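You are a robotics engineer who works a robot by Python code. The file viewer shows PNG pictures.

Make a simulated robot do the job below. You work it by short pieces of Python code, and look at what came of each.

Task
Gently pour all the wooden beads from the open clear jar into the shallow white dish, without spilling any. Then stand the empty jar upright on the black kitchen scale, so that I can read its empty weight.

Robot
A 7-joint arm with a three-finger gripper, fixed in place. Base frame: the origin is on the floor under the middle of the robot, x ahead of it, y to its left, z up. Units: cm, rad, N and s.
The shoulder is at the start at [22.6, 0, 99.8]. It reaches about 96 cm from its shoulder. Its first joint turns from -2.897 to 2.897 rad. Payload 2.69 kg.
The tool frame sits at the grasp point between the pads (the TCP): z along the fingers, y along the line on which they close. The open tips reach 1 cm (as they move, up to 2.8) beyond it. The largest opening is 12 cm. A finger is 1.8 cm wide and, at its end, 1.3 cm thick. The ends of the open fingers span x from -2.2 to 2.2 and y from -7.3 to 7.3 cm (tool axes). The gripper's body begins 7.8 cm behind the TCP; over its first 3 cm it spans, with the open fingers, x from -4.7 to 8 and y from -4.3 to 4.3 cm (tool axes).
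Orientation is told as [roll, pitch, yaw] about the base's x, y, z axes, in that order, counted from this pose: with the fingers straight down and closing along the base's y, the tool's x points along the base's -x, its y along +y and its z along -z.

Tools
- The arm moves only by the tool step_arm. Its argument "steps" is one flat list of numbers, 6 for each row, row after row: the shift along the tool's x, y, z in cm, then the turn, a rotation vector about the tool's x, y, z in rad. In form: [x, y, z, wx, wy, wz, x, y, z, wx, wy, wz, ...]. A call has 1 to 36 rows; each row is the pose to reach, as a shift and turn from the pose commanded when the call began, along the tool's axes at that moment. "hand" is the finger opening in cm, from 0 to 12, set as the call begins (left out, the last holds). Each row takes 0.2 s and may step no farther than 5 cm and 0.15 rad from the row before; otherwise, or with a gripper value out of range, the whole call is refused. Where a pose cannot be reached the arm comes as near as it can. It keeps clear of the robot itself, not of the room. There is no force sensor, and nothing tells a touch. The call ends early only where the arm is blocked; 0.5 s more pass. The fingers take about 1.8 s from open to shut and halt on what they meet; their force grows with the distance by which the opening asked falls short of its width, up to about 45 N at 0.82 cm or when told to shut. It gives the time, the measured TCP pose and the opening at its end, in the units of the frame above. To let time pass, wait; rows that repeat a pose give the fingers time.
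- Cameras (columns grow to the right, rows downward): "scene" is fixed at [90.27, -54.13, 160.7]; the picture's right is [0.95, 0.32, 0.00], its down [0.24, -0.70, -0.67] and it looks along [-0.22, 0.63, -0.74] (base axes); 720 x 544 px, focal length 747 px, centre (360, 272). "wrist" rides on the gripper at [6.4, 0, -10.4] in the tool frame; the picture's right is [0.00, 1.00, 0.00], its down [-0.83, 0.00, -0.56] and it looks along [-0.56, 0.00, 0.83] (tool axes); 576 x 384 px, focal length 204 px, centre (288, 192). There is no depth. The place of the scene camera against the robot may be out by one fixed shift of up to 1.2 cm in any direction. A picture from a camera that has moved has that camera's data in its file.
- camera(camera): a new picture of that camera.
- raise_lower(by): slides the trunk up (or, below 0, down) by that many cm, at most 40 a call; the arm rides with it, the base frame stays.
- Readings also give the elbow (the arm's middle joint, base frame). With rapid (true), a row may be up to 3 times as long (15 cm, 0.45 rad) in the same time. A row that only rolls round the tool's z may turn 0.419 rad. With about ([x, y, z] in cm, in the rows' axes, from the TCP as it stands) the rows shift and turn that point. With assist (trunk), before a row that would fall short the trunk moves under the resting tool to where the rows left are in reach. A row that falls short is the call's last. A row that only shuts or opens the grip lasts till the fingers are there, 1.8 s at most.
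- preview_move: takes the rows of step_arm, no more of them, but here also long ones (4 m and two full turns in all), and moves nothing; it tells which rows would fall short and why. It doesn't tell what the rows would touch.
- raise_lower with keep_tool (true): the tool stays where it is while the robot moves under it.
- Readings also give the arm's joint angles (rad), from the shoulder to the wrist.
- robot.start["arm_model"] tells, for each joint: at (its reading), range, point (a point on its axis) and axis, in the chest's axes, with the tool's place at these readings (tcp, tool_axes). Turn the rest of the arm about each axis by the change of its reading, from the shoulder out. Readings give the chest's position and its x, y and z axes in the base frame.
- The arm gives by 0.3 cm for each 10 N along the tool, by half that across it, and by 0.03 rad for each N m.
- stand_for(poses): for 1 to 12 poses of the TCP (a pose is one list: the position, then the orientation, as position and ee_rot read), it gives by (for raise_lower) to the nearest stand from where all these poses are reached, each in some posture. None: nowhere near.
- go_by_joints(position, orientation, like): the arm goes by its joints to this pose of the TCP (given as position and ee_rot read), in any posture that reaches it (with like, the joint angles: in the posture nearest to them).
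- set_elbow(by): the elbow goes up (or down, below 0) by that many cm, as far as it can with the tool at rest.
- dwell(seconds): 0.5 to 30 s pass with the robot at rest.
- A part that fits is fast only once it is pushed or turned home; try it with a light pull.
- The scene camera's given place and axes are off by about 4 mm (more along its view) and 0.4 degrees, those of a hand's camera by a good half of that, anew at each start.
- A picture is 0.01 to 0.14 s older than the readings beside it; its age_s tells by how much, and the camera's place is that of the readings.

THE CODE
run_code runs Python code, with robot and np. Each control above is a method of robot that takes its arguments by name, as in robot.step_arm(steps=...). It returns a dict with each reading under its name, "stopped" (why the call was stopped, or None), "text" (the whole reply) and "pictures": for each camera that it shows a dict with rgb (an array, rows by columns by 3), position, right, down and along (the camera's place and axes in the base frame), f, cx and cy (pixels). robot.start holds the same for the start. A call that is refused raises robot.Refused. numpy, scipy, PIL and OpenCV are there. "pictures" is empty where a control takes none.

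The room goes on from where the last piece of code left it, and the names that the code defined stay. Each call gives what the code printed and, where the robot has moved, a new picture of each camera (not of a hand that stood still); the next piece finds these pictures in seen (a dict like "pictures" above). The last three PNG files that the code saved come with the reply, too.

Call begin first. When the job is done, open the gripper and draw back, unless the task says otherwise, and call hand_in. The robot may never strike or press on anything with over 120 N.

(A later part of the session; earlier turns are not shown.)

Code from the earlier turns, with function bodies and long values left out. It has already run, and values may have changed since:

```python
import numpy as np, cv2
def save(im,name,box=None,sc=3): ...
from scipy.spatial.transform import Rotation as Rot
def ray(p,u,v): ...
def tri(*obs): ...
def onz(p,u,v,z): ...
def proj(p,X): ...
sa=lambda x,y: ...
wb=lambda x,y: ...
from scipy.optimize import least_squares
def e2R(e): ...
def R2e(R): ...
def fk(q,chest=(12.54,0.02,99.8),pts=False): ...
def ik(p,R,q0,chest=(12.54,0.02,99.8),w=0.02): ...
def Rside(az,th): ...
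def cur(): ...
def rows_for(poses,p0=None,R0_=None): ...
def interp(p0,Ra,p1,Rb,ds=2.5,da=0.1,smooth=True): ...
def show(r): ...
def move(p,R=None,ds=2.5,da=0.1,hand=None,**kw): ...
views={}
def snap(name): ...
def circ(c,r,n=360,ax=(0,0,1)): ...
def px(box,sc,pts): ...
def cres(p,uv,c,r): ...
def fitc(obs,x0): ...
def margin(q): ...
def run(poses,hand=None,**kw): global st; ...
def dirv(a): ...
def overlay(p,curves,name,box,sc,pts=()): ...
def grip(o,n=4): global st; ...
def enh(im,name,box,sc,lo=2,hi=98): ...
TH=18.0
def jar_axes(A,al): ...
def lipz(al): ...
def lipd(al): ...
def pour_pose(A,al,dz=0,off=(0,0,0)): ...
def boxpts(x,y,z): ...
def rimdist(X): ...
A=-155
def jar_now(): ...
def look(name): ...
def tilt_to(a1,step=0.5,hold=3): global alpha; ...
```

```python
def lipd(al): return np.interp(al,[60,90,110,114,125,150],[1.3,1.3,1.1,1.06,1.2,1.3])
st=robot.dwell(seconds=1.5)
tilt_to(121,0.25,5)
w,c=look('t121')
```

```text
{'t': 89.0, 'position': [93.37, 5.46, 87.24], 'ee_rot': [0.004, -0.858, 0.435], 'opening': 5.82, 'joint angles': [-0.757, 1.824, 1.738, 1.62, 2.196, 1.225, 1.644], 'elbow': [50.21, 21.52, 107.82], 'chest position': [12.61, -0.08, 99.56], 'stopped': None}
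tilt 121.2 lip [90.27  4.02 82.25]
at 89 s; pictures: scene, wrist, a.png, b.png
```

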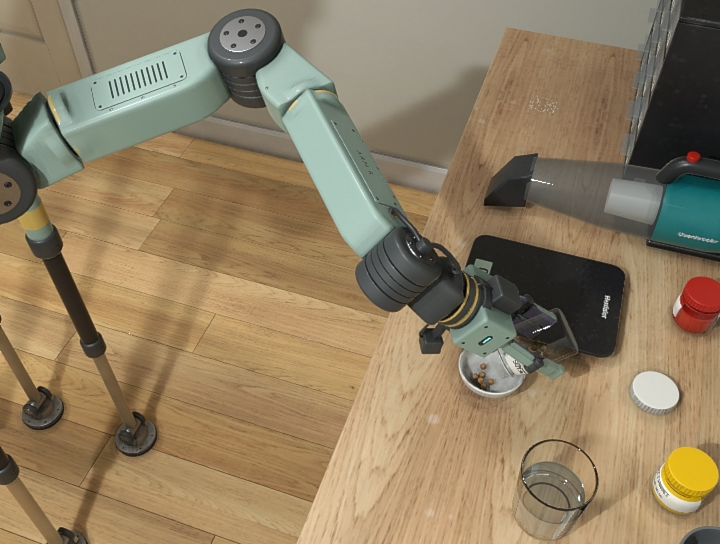

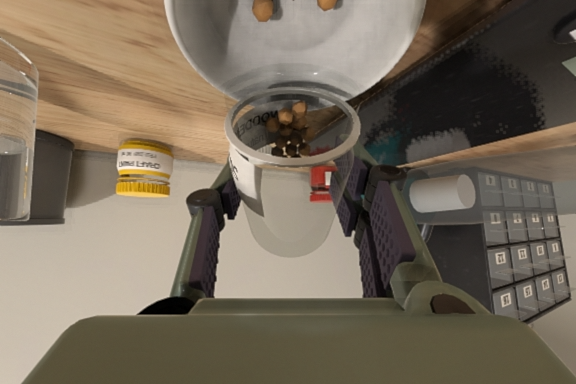

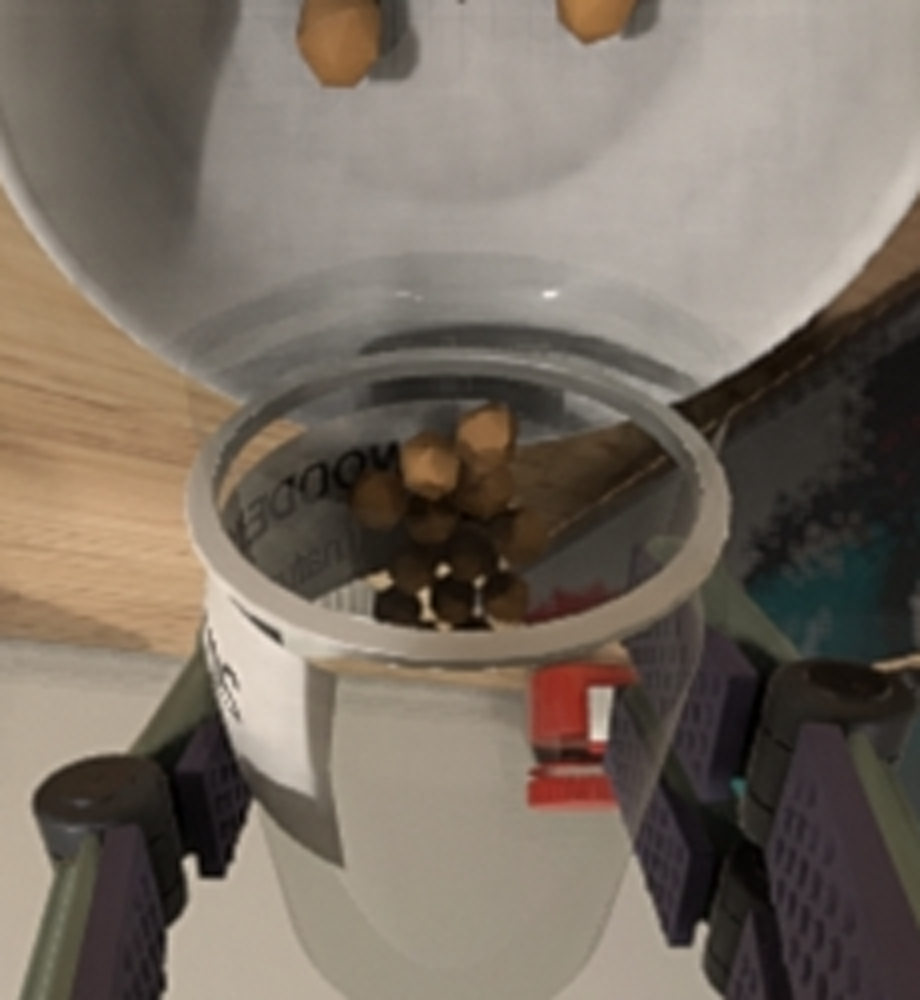

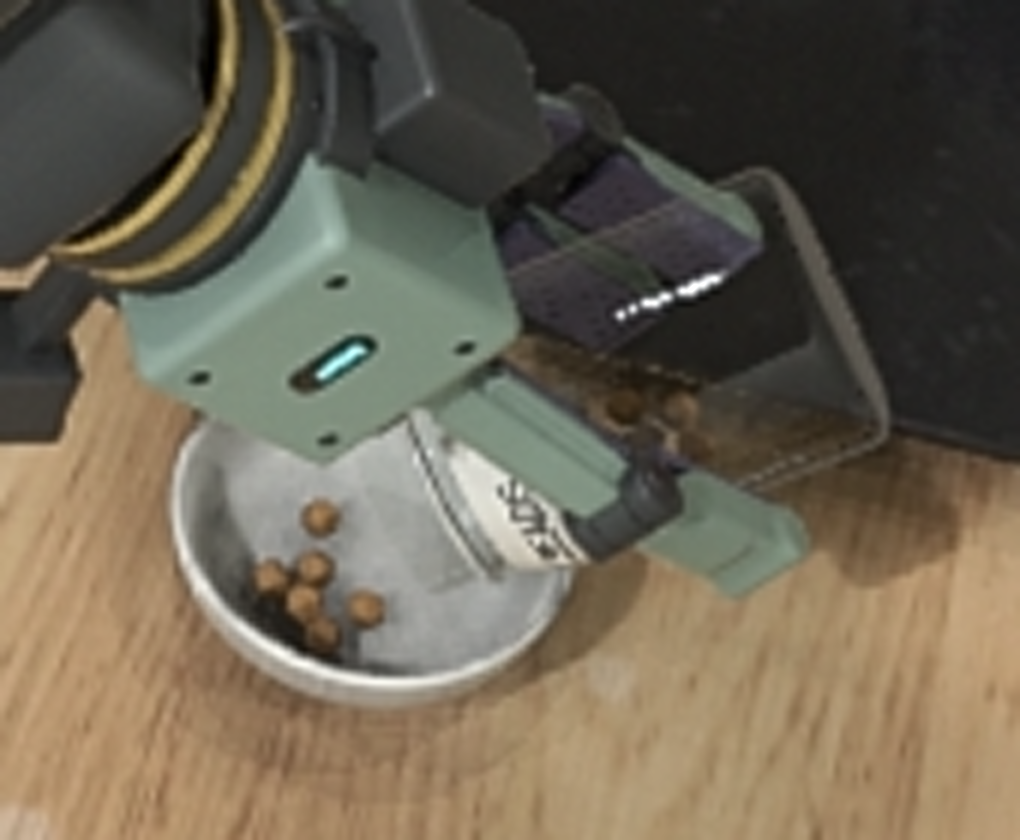

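```python
tilt_to(128,0.25,5)
w,c=look('t128')
```

```text
{'t': 95.7, 'position': [92.44, 5.27, 87.62], 'ee_rot': [0.001, -0.971, 0.437], 'opening': 5.82, 'joint angles': [-0.784, 1.833, 1.768, 1.724, 2.344, 1.241, 1.515], 'elbow': [49.7, 22.29, 108.19], 'chest position': [12.61, -0.08, 99.56], 'stopped': None}
tilt 127.6 lip [89.88  4.07 82.28]
at 96 s; pictures: scene, wrist, a.png, b.png
```

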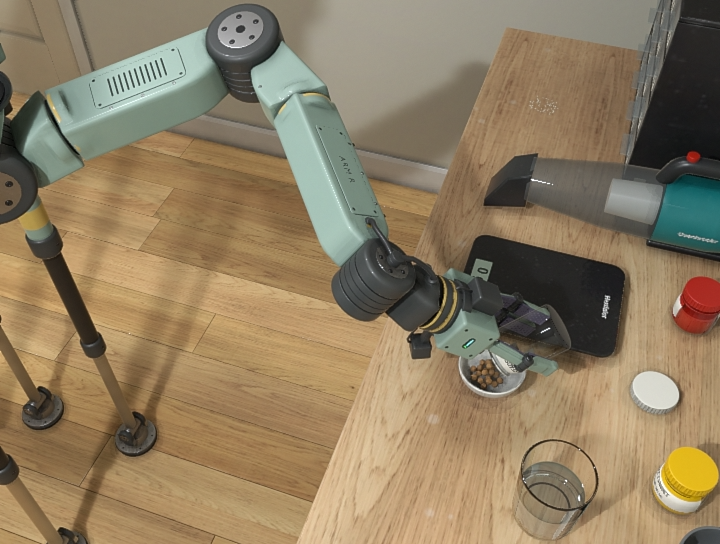

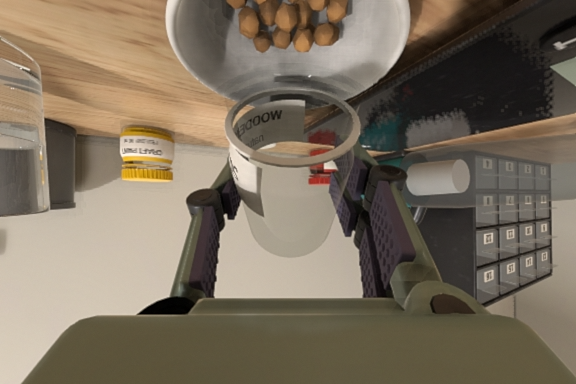

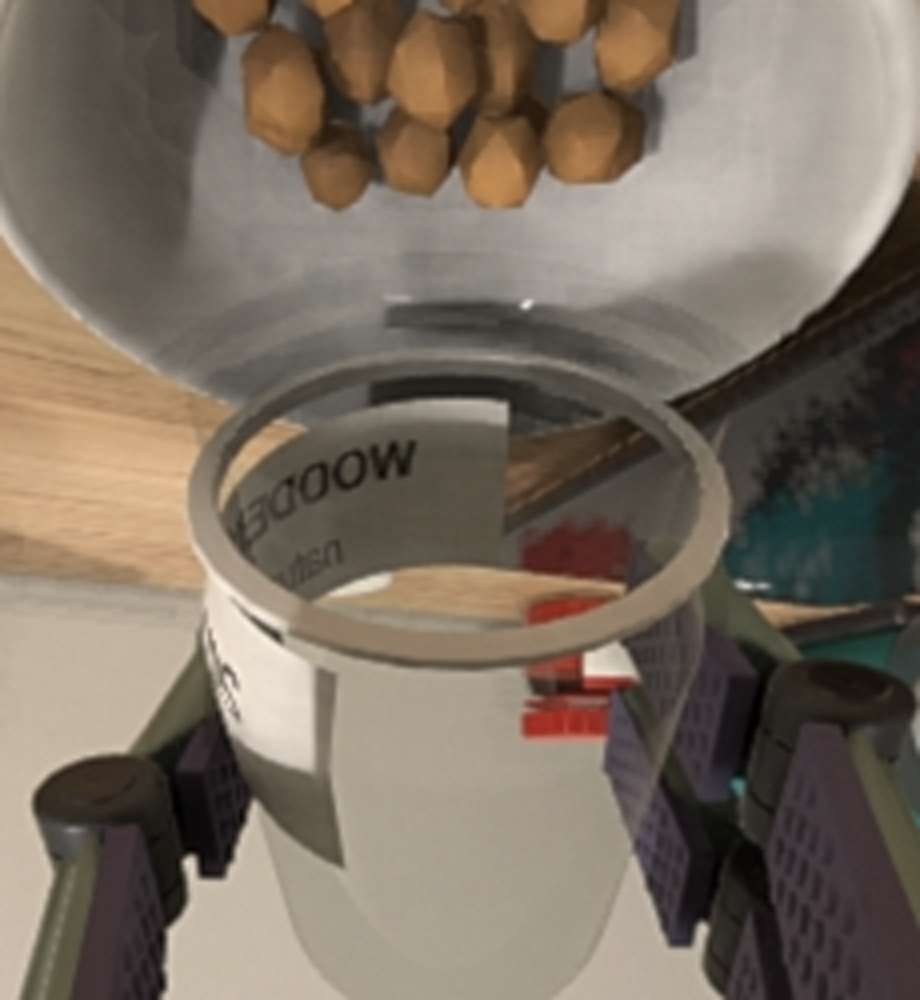

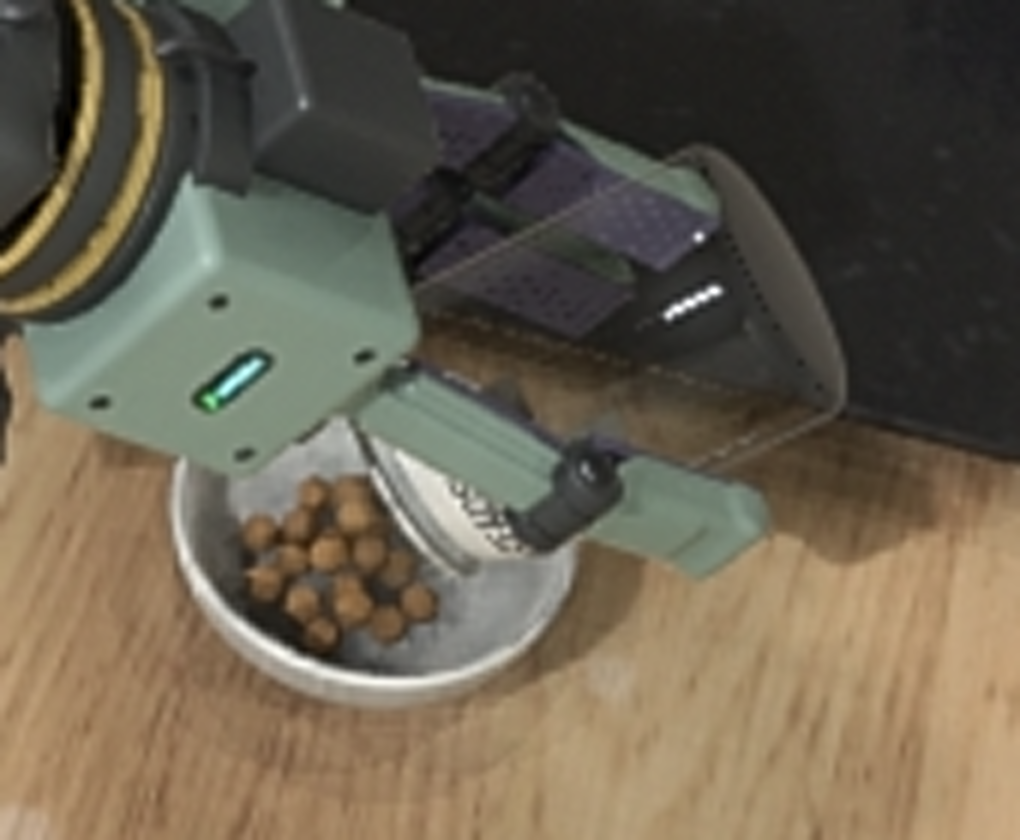

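```python
st=robot.dwell(seconds=1.0)
p,R=cur()
move(p+[0,0,5],R,ds=0.8)
move([94,6,95],Rside(A,TH+82),ds=1.5,da=0.08)
w,c=snap('count1')
save(w['rgb'],'a.png',(208,0,378,130),7)
save(c['rgb'],'b.png',(445,325,540,410),10)
```

```text
{'t': 98.9, 'position': [92.4, 5.3, 92.6], 'ee_rot': [0.001, -0.971, 0.437], 'opening': 5.82, 'joint angles': [-0.796, 1.901, 1.703, 1.705, 2.248, 1.253, 1.583], 'elbow': [48.92, 22.01, 110.97], 'chest position': [12.61, -0.08, 99.56], 'stopped': None}
{'t': 102.3, 'position': [94.04, 5.8, 95.28], 'ee_rot': [-0.001, -0.185, 0.43], 'opening': 5.82, 'joint angles': [-0.417, 1.855, 1.564, 0.688, 1.515, 1.655, 2.438], 'elbow': [55.56, 10.8, 109.72], 'chest position': [12.62, -0.08, 99.56], 'stopped': None}
at 102 s; pictures: scene, wrist, a.png, b.png
```

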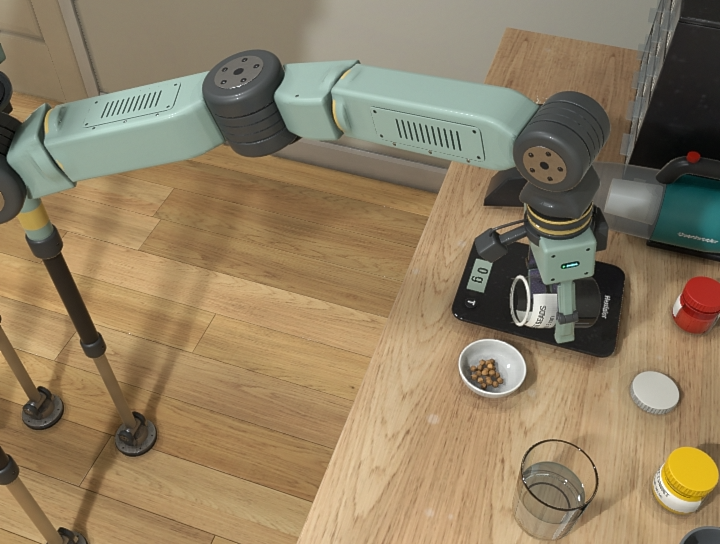

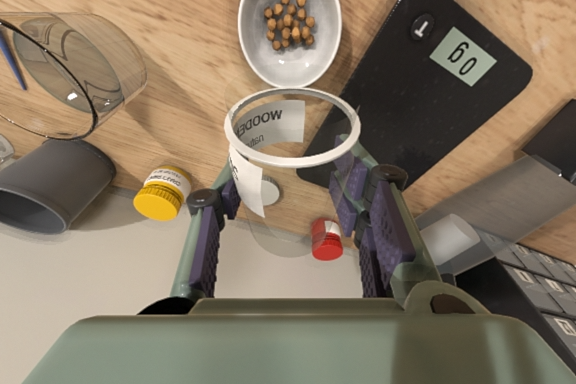

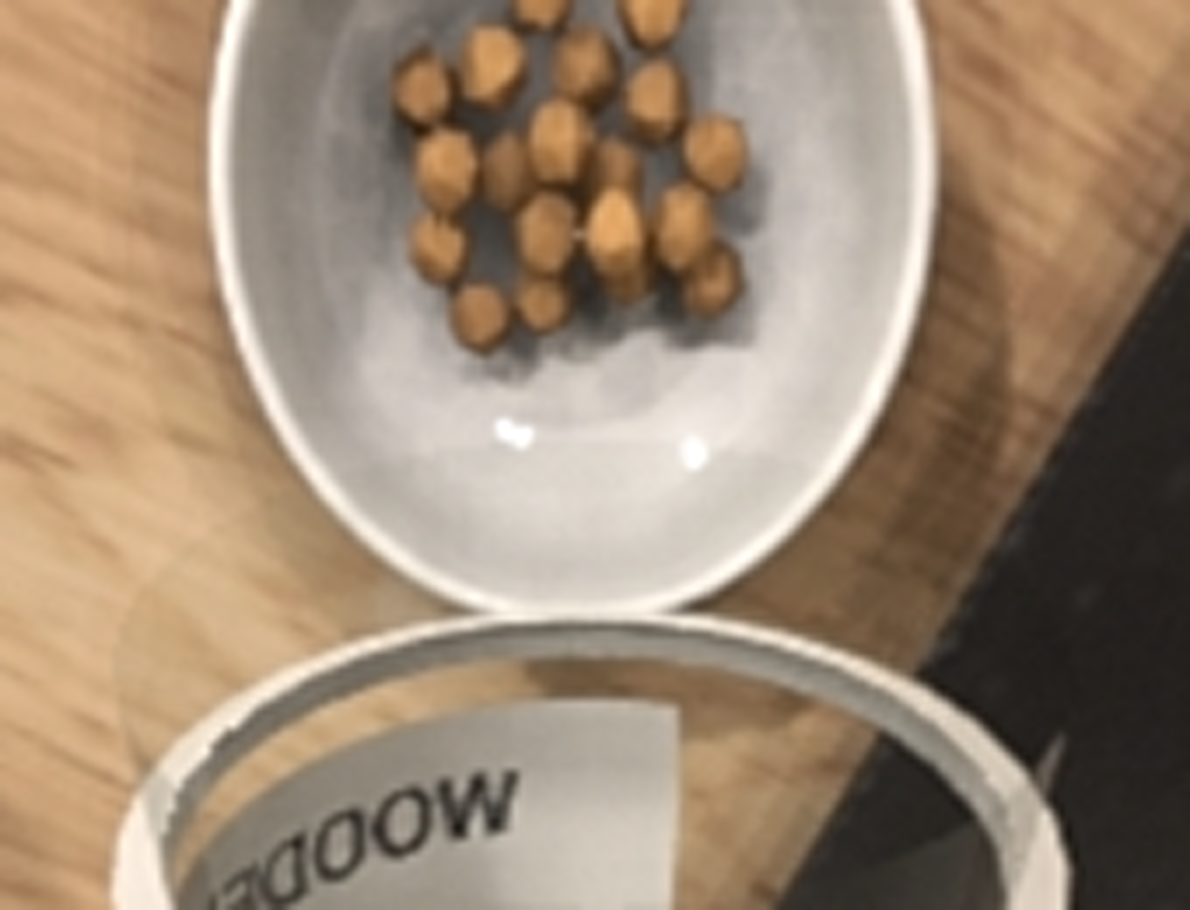

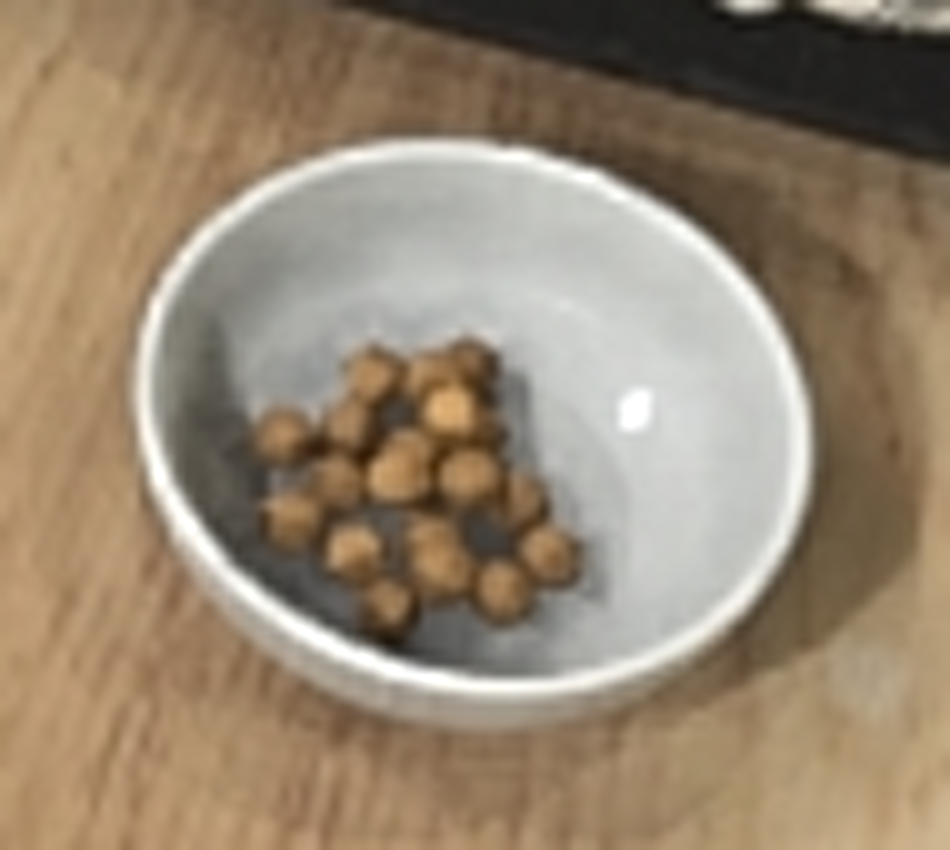

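```python
move([85,5,98],Rside(A,TH+68),ds=2,da=0.1)
p0,_=cur();p1=np.array([84,14,98.])
n=32;ts=(1-np.cos(np.pi*np.arange(1,n+1)/n))/2
poses=[(p0+(p1-p0)*t,Rside(A+(10-A)*t,TH+68-16*t)) for t in ts]
print(robot.preview_move(steps=rows_for(poses))['text'])
run(poses)
w,c=snap('scaleA')
save(views['dishA']['w']['rgb'],'a.png',(360,85,480,135),10)
save(views['t60']['w']['rgb'],'b.png',(80,105,200,155),10)
save(views['count1']['w']['rgb'],'c.png',(400,0,520,100),10)
```

```text
{'t': 104.2, 'position': [84.93, 5.02, 97.84], 'ee_rot': [0.004, 0.076, 0.439], 'opening': 5.82, 'joint angles': [-0.569, 1.885, 1.468, 0.911, 1.325, 1.895, 2.304], 'elbow': [53.19, 15.58, 110.97], 'chest position': [12.61, -0.08, 99.56], 'stopped': None}
every row is in reach
{'t': 110.9, 'position': [84.1, 14.12, 98.07], 'ee_rot': [0.0, 0.345, -2.968], 'opening': 5.82, 'joint angles': [-1.005, 1.95, 1.45, 1.436, 1.415, 1.457, -0.654], 'elbow': [43.4, 26.14, 113.31], 'chest position': [12.47, -0.01, 99.5], 'stopped': None}
at 111 s; pictures: scene, wrist, a.png, b.png, c.png
```

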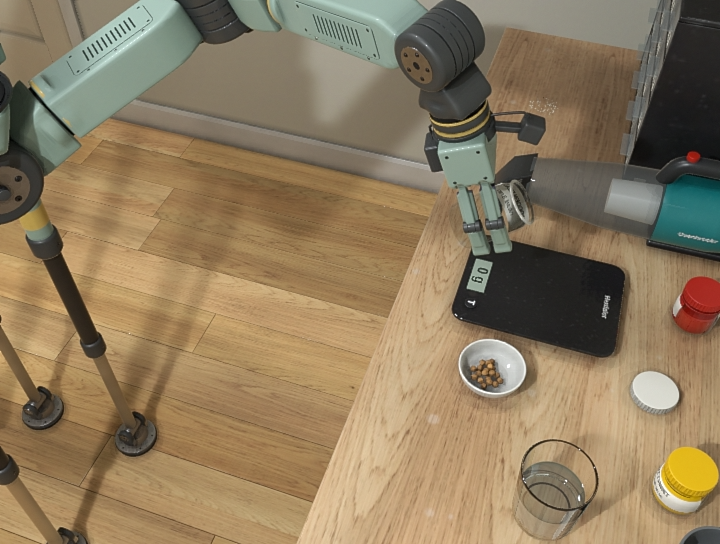

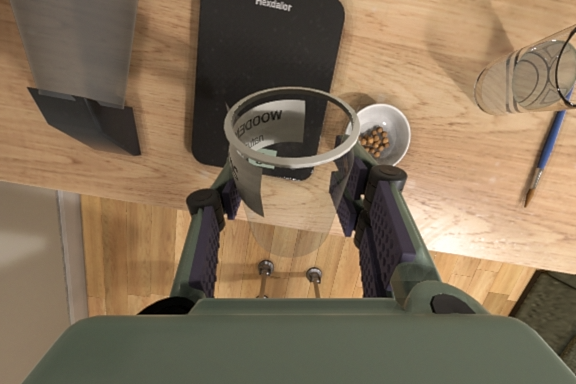

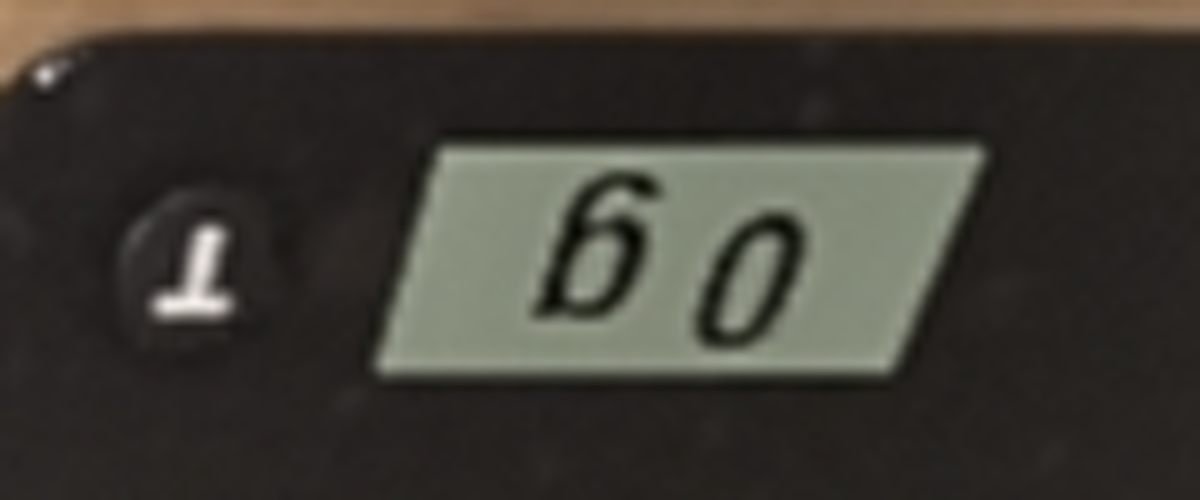

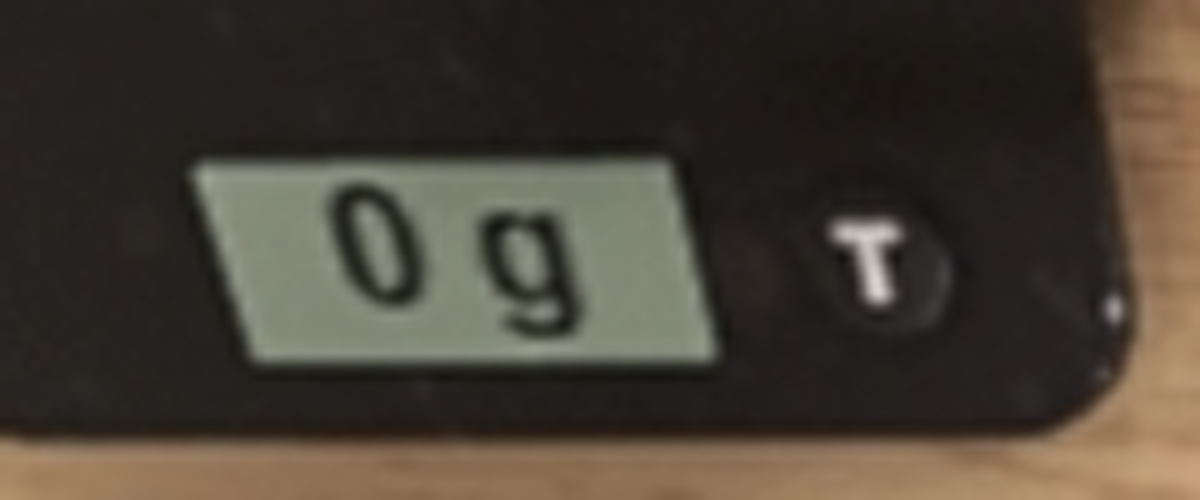

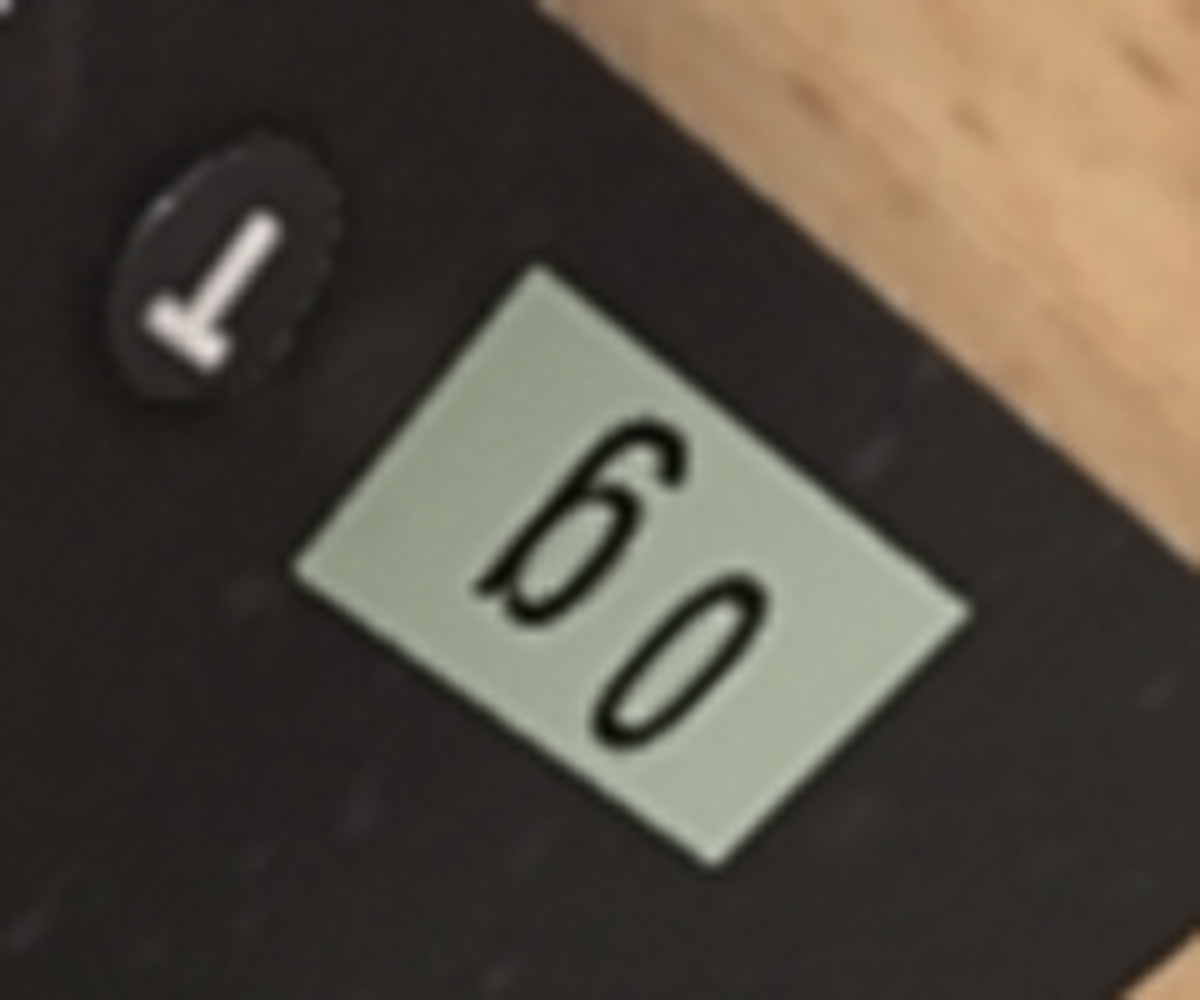

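```python
V=lambda n:views[n]['w']
O=[]
def add(n,box,sc,d):
    for k,xy in d.items(): O.append((n,k,px(box,sc,[xy])[0]+.5))
add('dishA',(360,85),10,dict(a=(440,146),b=(989,146),c=(892,376),d=(373,376),T=(194,305)))
add('t60',(80,105),10,dict(a=(721,362),b=(254,364),c=(188,162),d=(670,158),T=(866,232)))
add('count1',(400,0),10,dict(a=(537,260),b=(975,609),c=(713,872),d=(290,570),T=(186,338)))
add('dishA',(138,60),3,dict(s=(259,136)))
add('jarA',(188,70),5,dict(s=(878,506),s2=(525,578),s3=(211,672)))
add('jarG',(138,40),6,dict(s=(529,650),s2=(1198,700)))
add('jarD',(208,60),5,dict(s=(27,445),s2=(408,388),s3=(738,312)))
add('jarC',(218,20),7,dict(s2=(488,62)))
keys=sorted({k for _,k,_ in O})
X0=np.array([tri(*[(V(n),*uv) for n,kk,uv in O if kk==k])[0] for k in keys]);print(dict(zip(keys,X0)))
def corr(p,x):
    M=np.stack([p['right'],p['down'],p['along']],1);M2=M@Rot.from_rotvec(x[3:6]).as_matrix()
    return dict(p,position=p['position']+M@x[:3],right=M2[:,0],down=M2[:,1],along=M2[:,2])
def f(x):
    X=x[6:].reshape(-1,3)
    return np.r_[np.concatenate([proj(corr(V(n),x),X[keys.index(k)])-uv for n,k,uv in O])/0.6,x[:3]/0.2,x[3:6]/0.004]
r=least_squares(f,np.r_[np.zeros(6),X0.ravel()]);CX=r.x[:6]
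print(CX[:3],CX[3:]*1000,np.abs(r.fun).max());print(dict(zip(keys,r.x[6:].reshape(-1,3))))
zs=r.x[6:].reshape(-1,3)[[keys.index(k) for k in 'abcd'],2].mean()
print([onz(corr(V('dishA'),CX),u,v,zs) for u,v in [(345,160),(420,88),(360,233),(505,95)]])
Rp=Rside(15,TH)
poses=interp(*cur(),np.array([90,18.5,93.]),Rp,ds=1.5,da=0.1)
print(robot.preview_move(steps=rows_for(poses+[(np.array([93.5,19.3,85.8]),Rp),(np.array([84,17,88]),Rp)]))['text'])
```

```text
{'T': array([84.17, 13.36, 82.56]), 'a': array([82.55, 15.62, 82.47]), 'b': array([82.53, 21.35, 82.73]), 'c': array([84.95, 21.44, 82.67]), 'd': array([84.99, 15.65, 82.46]), 's': array([83.77, -4.41, 79.63]), 's2': array([ 86.37, -16.41,  79.89]), 's3': array([ 90.62, -27.95,  79.86])}
[-0.13 -0.2  -0.04] [-2.58 -2.96  0.28] 1.2340932700812128
{'T': array([84.19, 13.38, 82.3 ]), 'a': array([82.56, 15.7 , 82.16]), 'b': array([82.55, 21.59, 82.3 ]), 'c': array([85.  , 21.66, 82.25]), 'd': array([85.  , 15.69, 82.21]), 's': array([83.53, -4.49, 79.99]), 's2': array([ 86.38, -16.31,  79.98]), 's3': array([ 90.31, -27.83,  80.17])}
[array([89.7 , 10.41, 82.23]), array([81.43, 17.01, 82.23]), array([102.71,  14.9 ,  82.23]), array([82.09, 26.34, 82.23])]
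would fall short: row 16, 17 (row 16: joint 5 at its end (1 is at the shoulder); short by 2.0 cm and 0.0 rad; another posture of the arm reaches the last pose; with assist the robot looks for a place from which the rows are in reach)
at 111 s; pictures: scene, wrist
```

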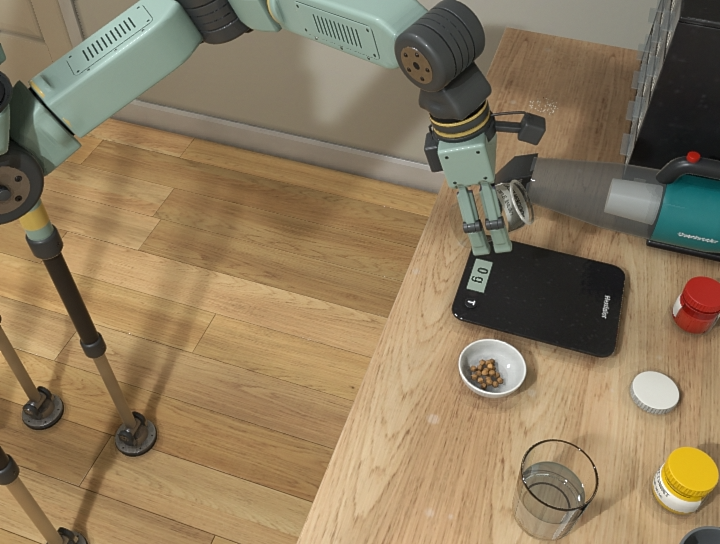

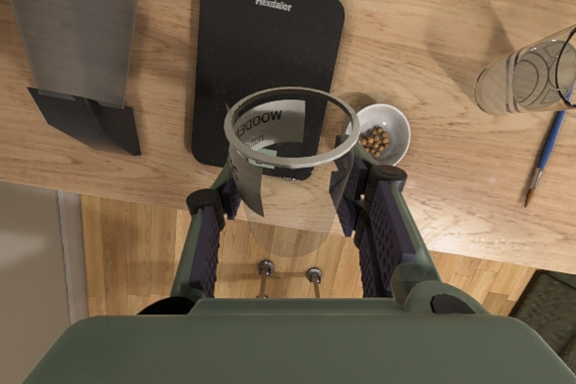

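```python
PL=np.array([93.5,18.6,86.4])
for az in (30,38,45):
    Rp=Rside(az,TH)
    poses=interp(*cur(),PL+[0,0,5],Rp,ds=1.5,da=0.1)
    print(az,len(poses),robot.preview_move(steps=rows_for(poses+[(PL+[0,0,2],Rp),(PL+[0,0,-.5],Rp),(PL-4*dirv(az)+[0,0,1],Rp),(PL-9*dirv(az)+[0,0,3],Rp),(PL-12*dirv(az)+[0,0,10],Rp)]))['text'])
    print(ik(PL,Rp,np.array([-.8,1.9,1.8,1.8,2.5,1.4,-1.8])))
```

```text
30 16 every row is in reach
(array([-0.94,  1.79,  1.93,  1.71,  2.77,  1.15, -1.86]), np.float64(9.750327218456557e-06))
38 17 every row is in reach
(array([-0.85,  1.79,  1.94,  1.66,  2.71,  1.29, -1.89]), np.float64(6.728103085781706e-06))
45 18 every row is in reach
(array([-0.78,  1.77,  1.94,  1.59,  2.65,  1.41, -1.9 ]), np.float64(6.495131655863193e-06))
at 111 s; pictures: scene, wrist
```

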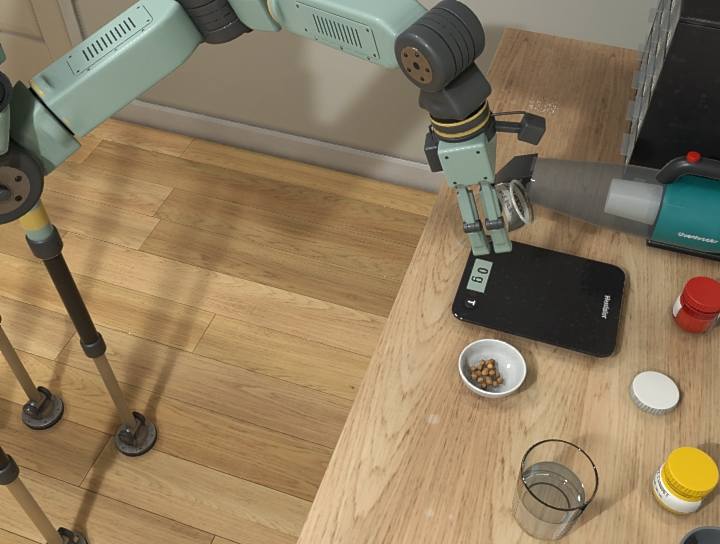

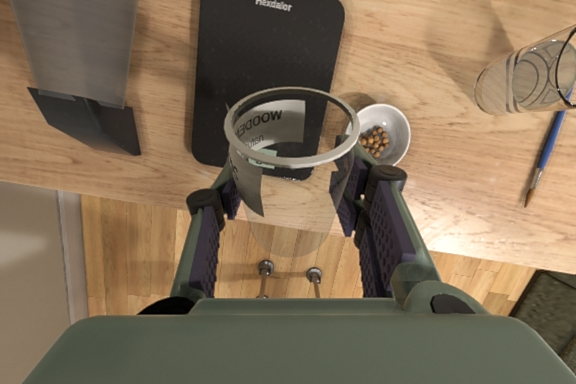

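```python
Rp=Rside(38,TH)
move(PL+[0,0,6],Rp,ds=1.5,da=0.08)
move(PL+[0,0,0.7],Rp,ds=0.8)
w,c=snap('pl0');save(w['rgb'],'a.png',(188,70,408,290),4);save(c['rgb'],'b.png',(430,200,640,380),5)
```

```text
{'t': 115.5, 'position': [93.34, 18.56, 92.29], 'ee_rot': [0.008, 1.258, -2.464], 'opening': 5.82, 'joint angles': [-0.899, 1.805, 1.794, 1.679, 2.658, 1.335, -1.756], 'elbow': [47.13, 25.12, 107.22], 'chest position': [12.65, -0.08, 99.83], 'stopped': None}
{'t': 118.2, 'position': [93.66, 18.59, 87.12], 'ee_rot': [0.011, 1.259, -2.47], 'opening': 5.82, 'joint angles': [-0.881, 1.737, 1.866, 1.662, 2.744, 1.316, -1.819], 'elbow': [47.86, 25.37, 104.91], 'chest position': [12.69, 0.07, 99.78], 'stopped': None}
at 118 s; pictures: scene, wrist, a.png, b.png
```

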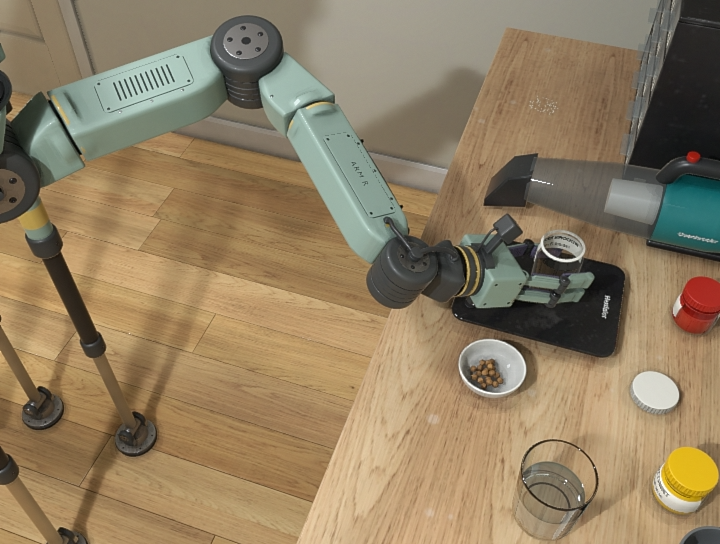

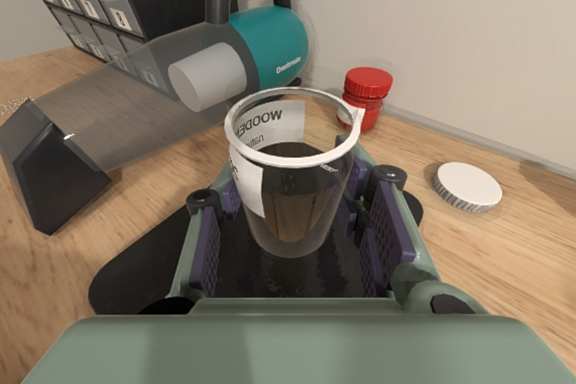

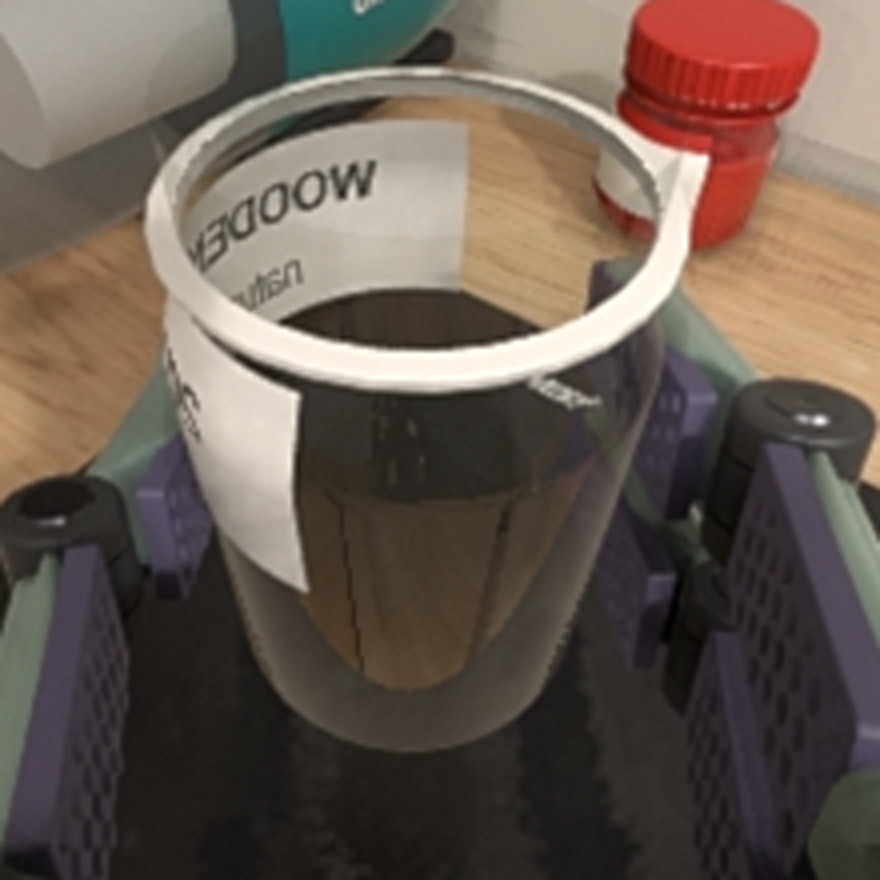

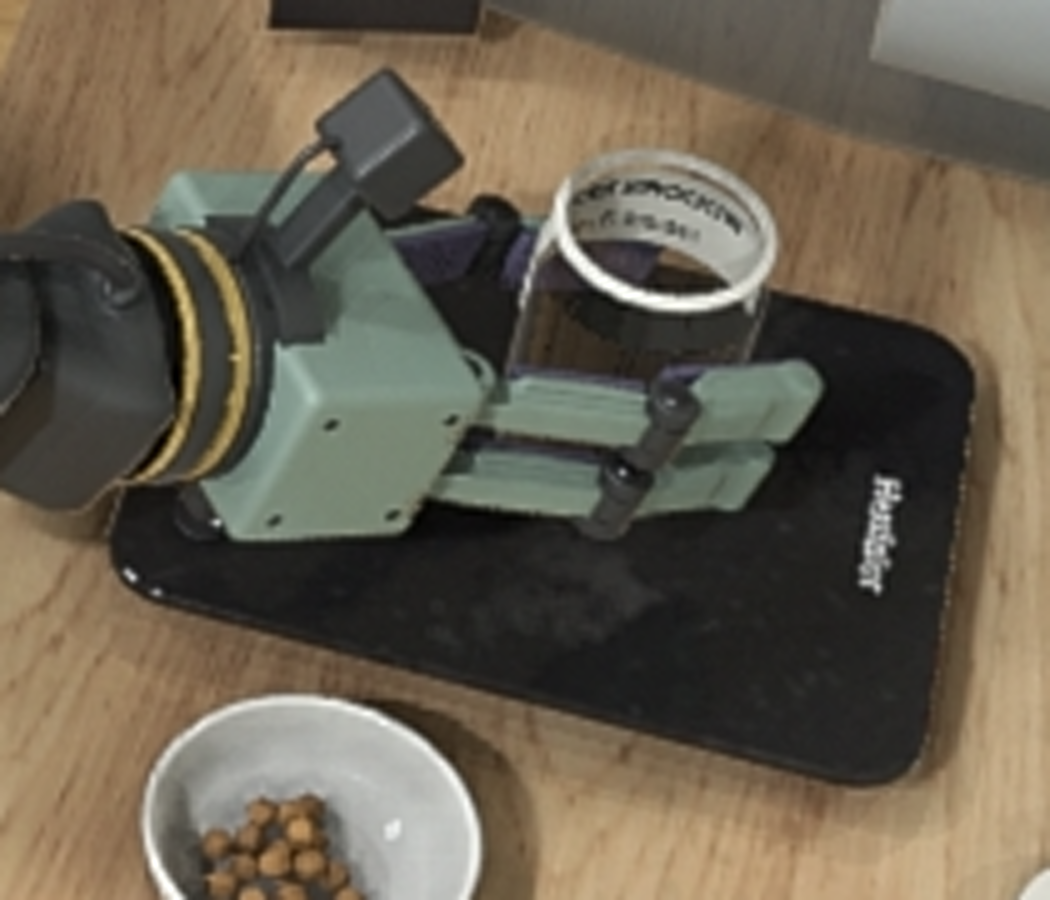

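```python
def gray(w): return cv2.cvtColor(w['rgb'],cv2.COLOR_RGB2GRAY).astype(np.float32)
ref=gray(views['pl0']['w'])
def shift(w):
    a=ref[104:132,246:296];b=gray(w)[104:132,246:296]
    M=np.eye(2,3,dtype=np.float32)
    _,M=cv2.findTransformECC(a,b,M,cv2.MOTION_TRANSLATION,(3,100,1e-6),None,3);return M[:,2]
for dz in (0.35,0.2,0.15,0.12):
    p,R=cur()
    st=robot.step_arm(steps=rows_for([(p-[0,0,dz/2],R),(p-[0,0,dz],R),(p-[0,0,dz],R)]))
    w=robot.camera(camera='wrist')['pictures']['wrist'];sh=shift(w)
    print(st['position'],st['ee_rot'],st['opening'],sh,st['stopped'])
    if abs(sh[1])>0.35 or st['position'][2]<86.33: break
```

```text
[93.56, 18.53, 86.86] [0.011, 1.259, -2.47] 5.82 [-0.01 -0.06] None
[93.59, 18.66, 86.7] [0.011, 1.259, -2.47] 5.82 [-0.03 -0.04] None
[93.64, 18.56, 86.55] [0.01, 1.261, -2.47] 5.82 [-0.01 -0.05] None
[93.65, 18.69, 86.42] [0.01, 1.261, -2.47] 5.82 [-0.   -0.05] None
at 121 s; pictures: scene, wrist
```

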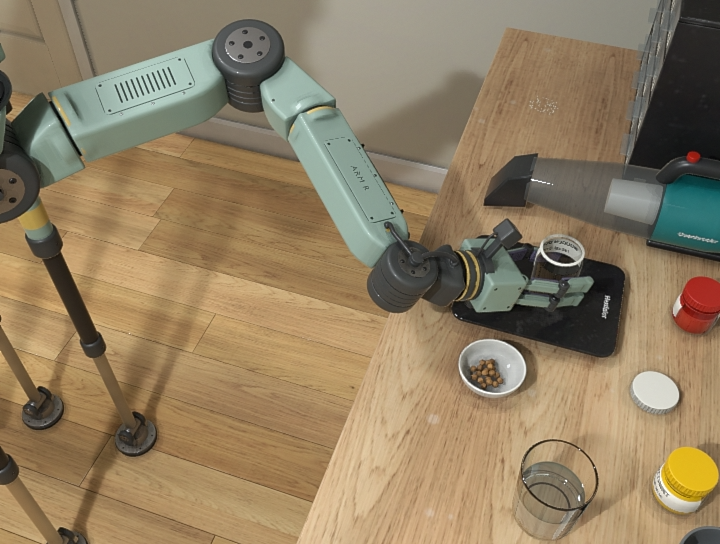

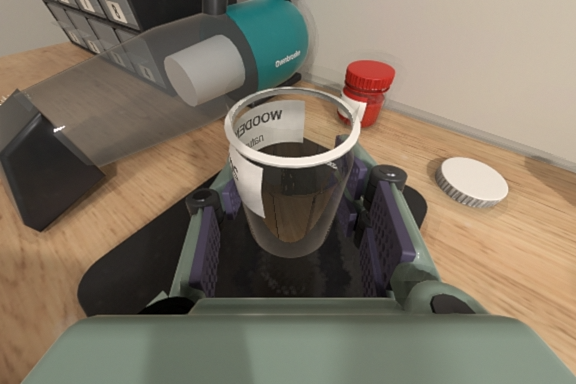

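```python
for i in range(3):
    z0=st['position'][2];dz=0.12
    p,R=cur()
    st=robot.step_arm(steps=rows_for([(p-[0,0,dz/2],R),(p-[0,0,dz],R),(p-[0,0,dz],R)]))
    w=robot.camera(camera='wrist')['pictures']['wrist'];sh=shift(w)
    print(st['position'],st['ee_rot'],st['opening'],sh,st['stopped'])
    if np.abs(sh).max()>0.2 or z0-st['position'][2]<0.04: break
```

```text
[93.58, 18.65, 86.29] [0.011, 1.26, -2.47] 5.82 [-0.   -0.04] None
[93.58, 18.64, 86.28] [0.011, 1.259, -2.469] 5.82 [-0.03 -0.04] None
at 123 s; pictures: scene, wrist
```

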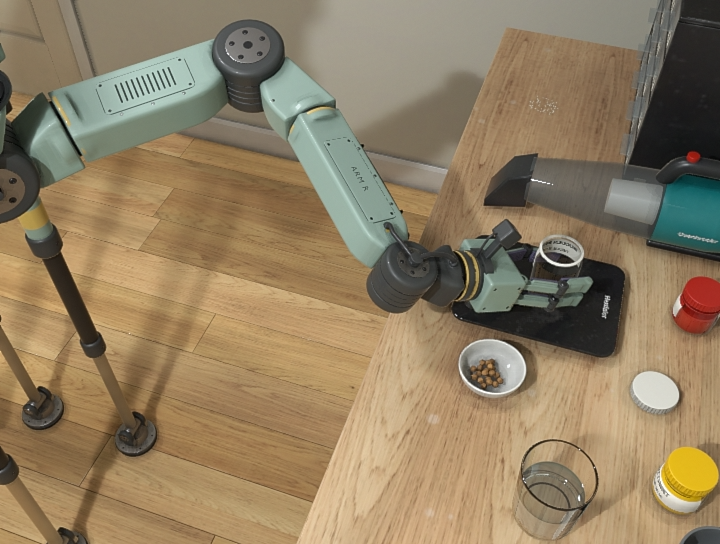

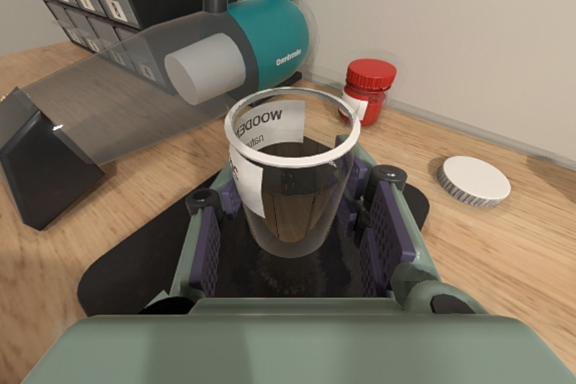

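```python
p,R=cur();dz=0.12
st=robot.step_arm(steps=rows_for([(p-[0,0,dz/2],R),(p-[0,0,dz],R),(p-[0,0,dz],R)]))
w=robot.camera(camera='wrist')['pictures']['wrist'];sh=shift(w)
print(st['position'],st['ee_rot'],st['opening'],sh,st['stopped'])
```

```text
[93.44, 18.55, 85.99] [0.011, 1.259, -2.469] 5.82 [ 0.   -0.09] None
at 124 s; pictures: scene, wrist
```

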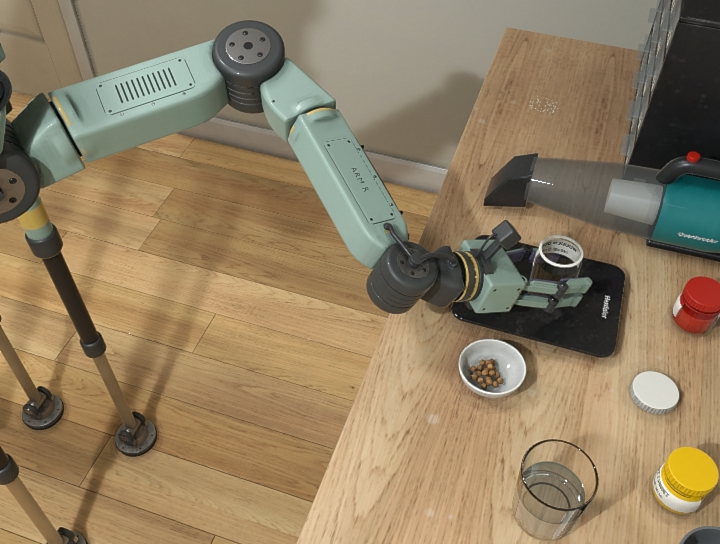

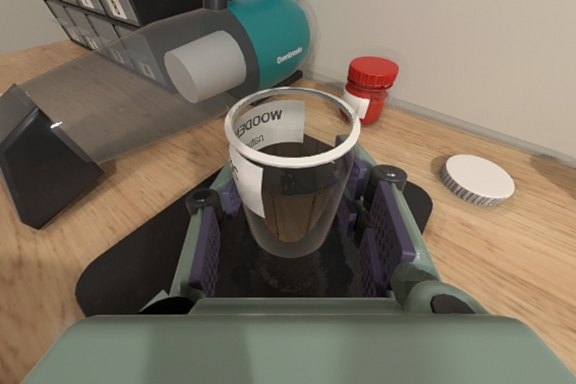

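```python
def bg(w,w0):
    a=gray(w0)[45:125,335:405];b=gray(w)[45:125,335:405]
    M=np.eye(2,3,dtype=np.float32)
    _,M=cv2.findTransformECC(a,b,M,cv2.MOTION_TRANSLATION,(3,100,1e-6),None,3);return M[:,2]
for i in range(3):
    w0=w;dz=0.12
    p,R=cur()
    st=robot.step_arm(steps=rows_for([(p-[0,0,dz/2],R),(p-[0,0,dz],R),(p-[0,0,dz],R)]))
    w=robot.camera(camera='wrist')['pictures']['wrist'];sh=shift(w)
    print(st['position'],st['ee_rot'],st['opening'],sh,'bg',bg(w,w0),st['stopped'])
    if np.abs(sh).max()>0.25: break
```

```text
[93.44, 18.54, 85.95] [0.01, 1.261, -2.469] 5.82 [-0.01 -0.09] bg [-0.08 -0.25] None
[93.61, 18.73, 85.85] [0.01, 1.261, -2.469] 5.82 [-0.03 -0.1 ] bg [-0.32 -0.09] None
[93.61, 18.73, 85.84] [0.012, 1.262, -2.468] 5.77 [-0.02 -0.18] bg [-0.03  0.04] None
at 126 s; pictures: scene, wrist
```

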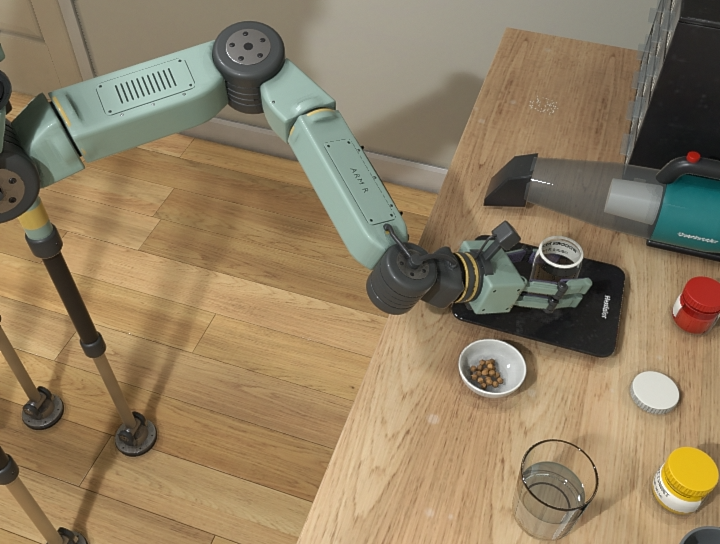

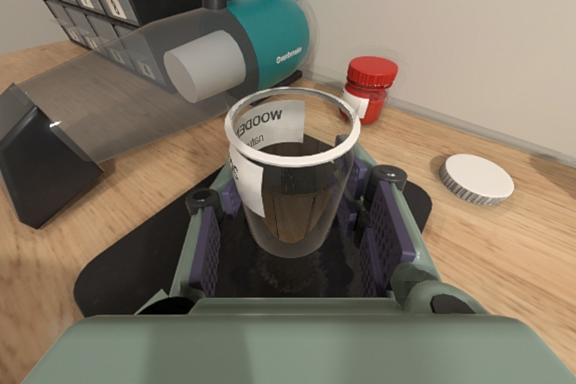

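```python
p,R=cur()
st=robot.step_arm(steps=rows_for([(p+[0,0,0.1],R),(p+[0,0,0.2],R)]));show(st)
grip(6.3,4);grip(7.5,3);grip(10.5,4)
w,c=snap('rel');print(shift(w))
```

```text
{'t': 126.1, 'position': [93.61, 18.73, 85.84], 'ee_rot': [0.015, 1.263, -2.468], 'opening': 5.77, 'joint angles': [-0.878, 1.714, 1.878, 1.655, 2.77, 1.316, -1.831], 'elbow': [47.97, 25.27, 103.87], 'chest position': [12.67, 0.07, 99.78], 'stopped': None}
{'t': 127.3, 'position': [93.61, 18.67, 85.81], 'ee_rot': [0.013, 1.261, -2.468], 'opening': 6.36, 'joint angles': [-0.878, 1.714, 1.878, 1.656, 2.77, 1.316, -1.831], 'elbow': [47.97, 25.27, 103.87], 'chest position': [12.69, 0.07, 99.78], 'stopped': None}
{'t': 128.5, 'position': [93.61, 18.67, 85.82], 'ee_rot': [0.013, 1.261, -2.467], 'opening': 7.58, 'joint angles': [-0.878, 1.714, 1.878, 1.656, 2.77, 1.316, -1.831], 'elbow': [47.97, 25.27, 103.87], 'chest position': [12.69, 0.07, 99.78], 'stopped': None}
{'t': 129.9, 'position': [93.61, 18.67, 85.81], 'ee_rot': [0.013, 1.261, -2.467], 'opening': 10.54, 'joint angles': [-0.878, 1.714, 1.878, 1.656, 2.77, 1.316, -1.831], 'elbow': [47.97, 25.27, 103.87], 'chest position': [12.69, 0.07, 99.78], 'stopped': None}
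[-0.33 -1.76]
at 130 s; pictures: scene, wrist
```

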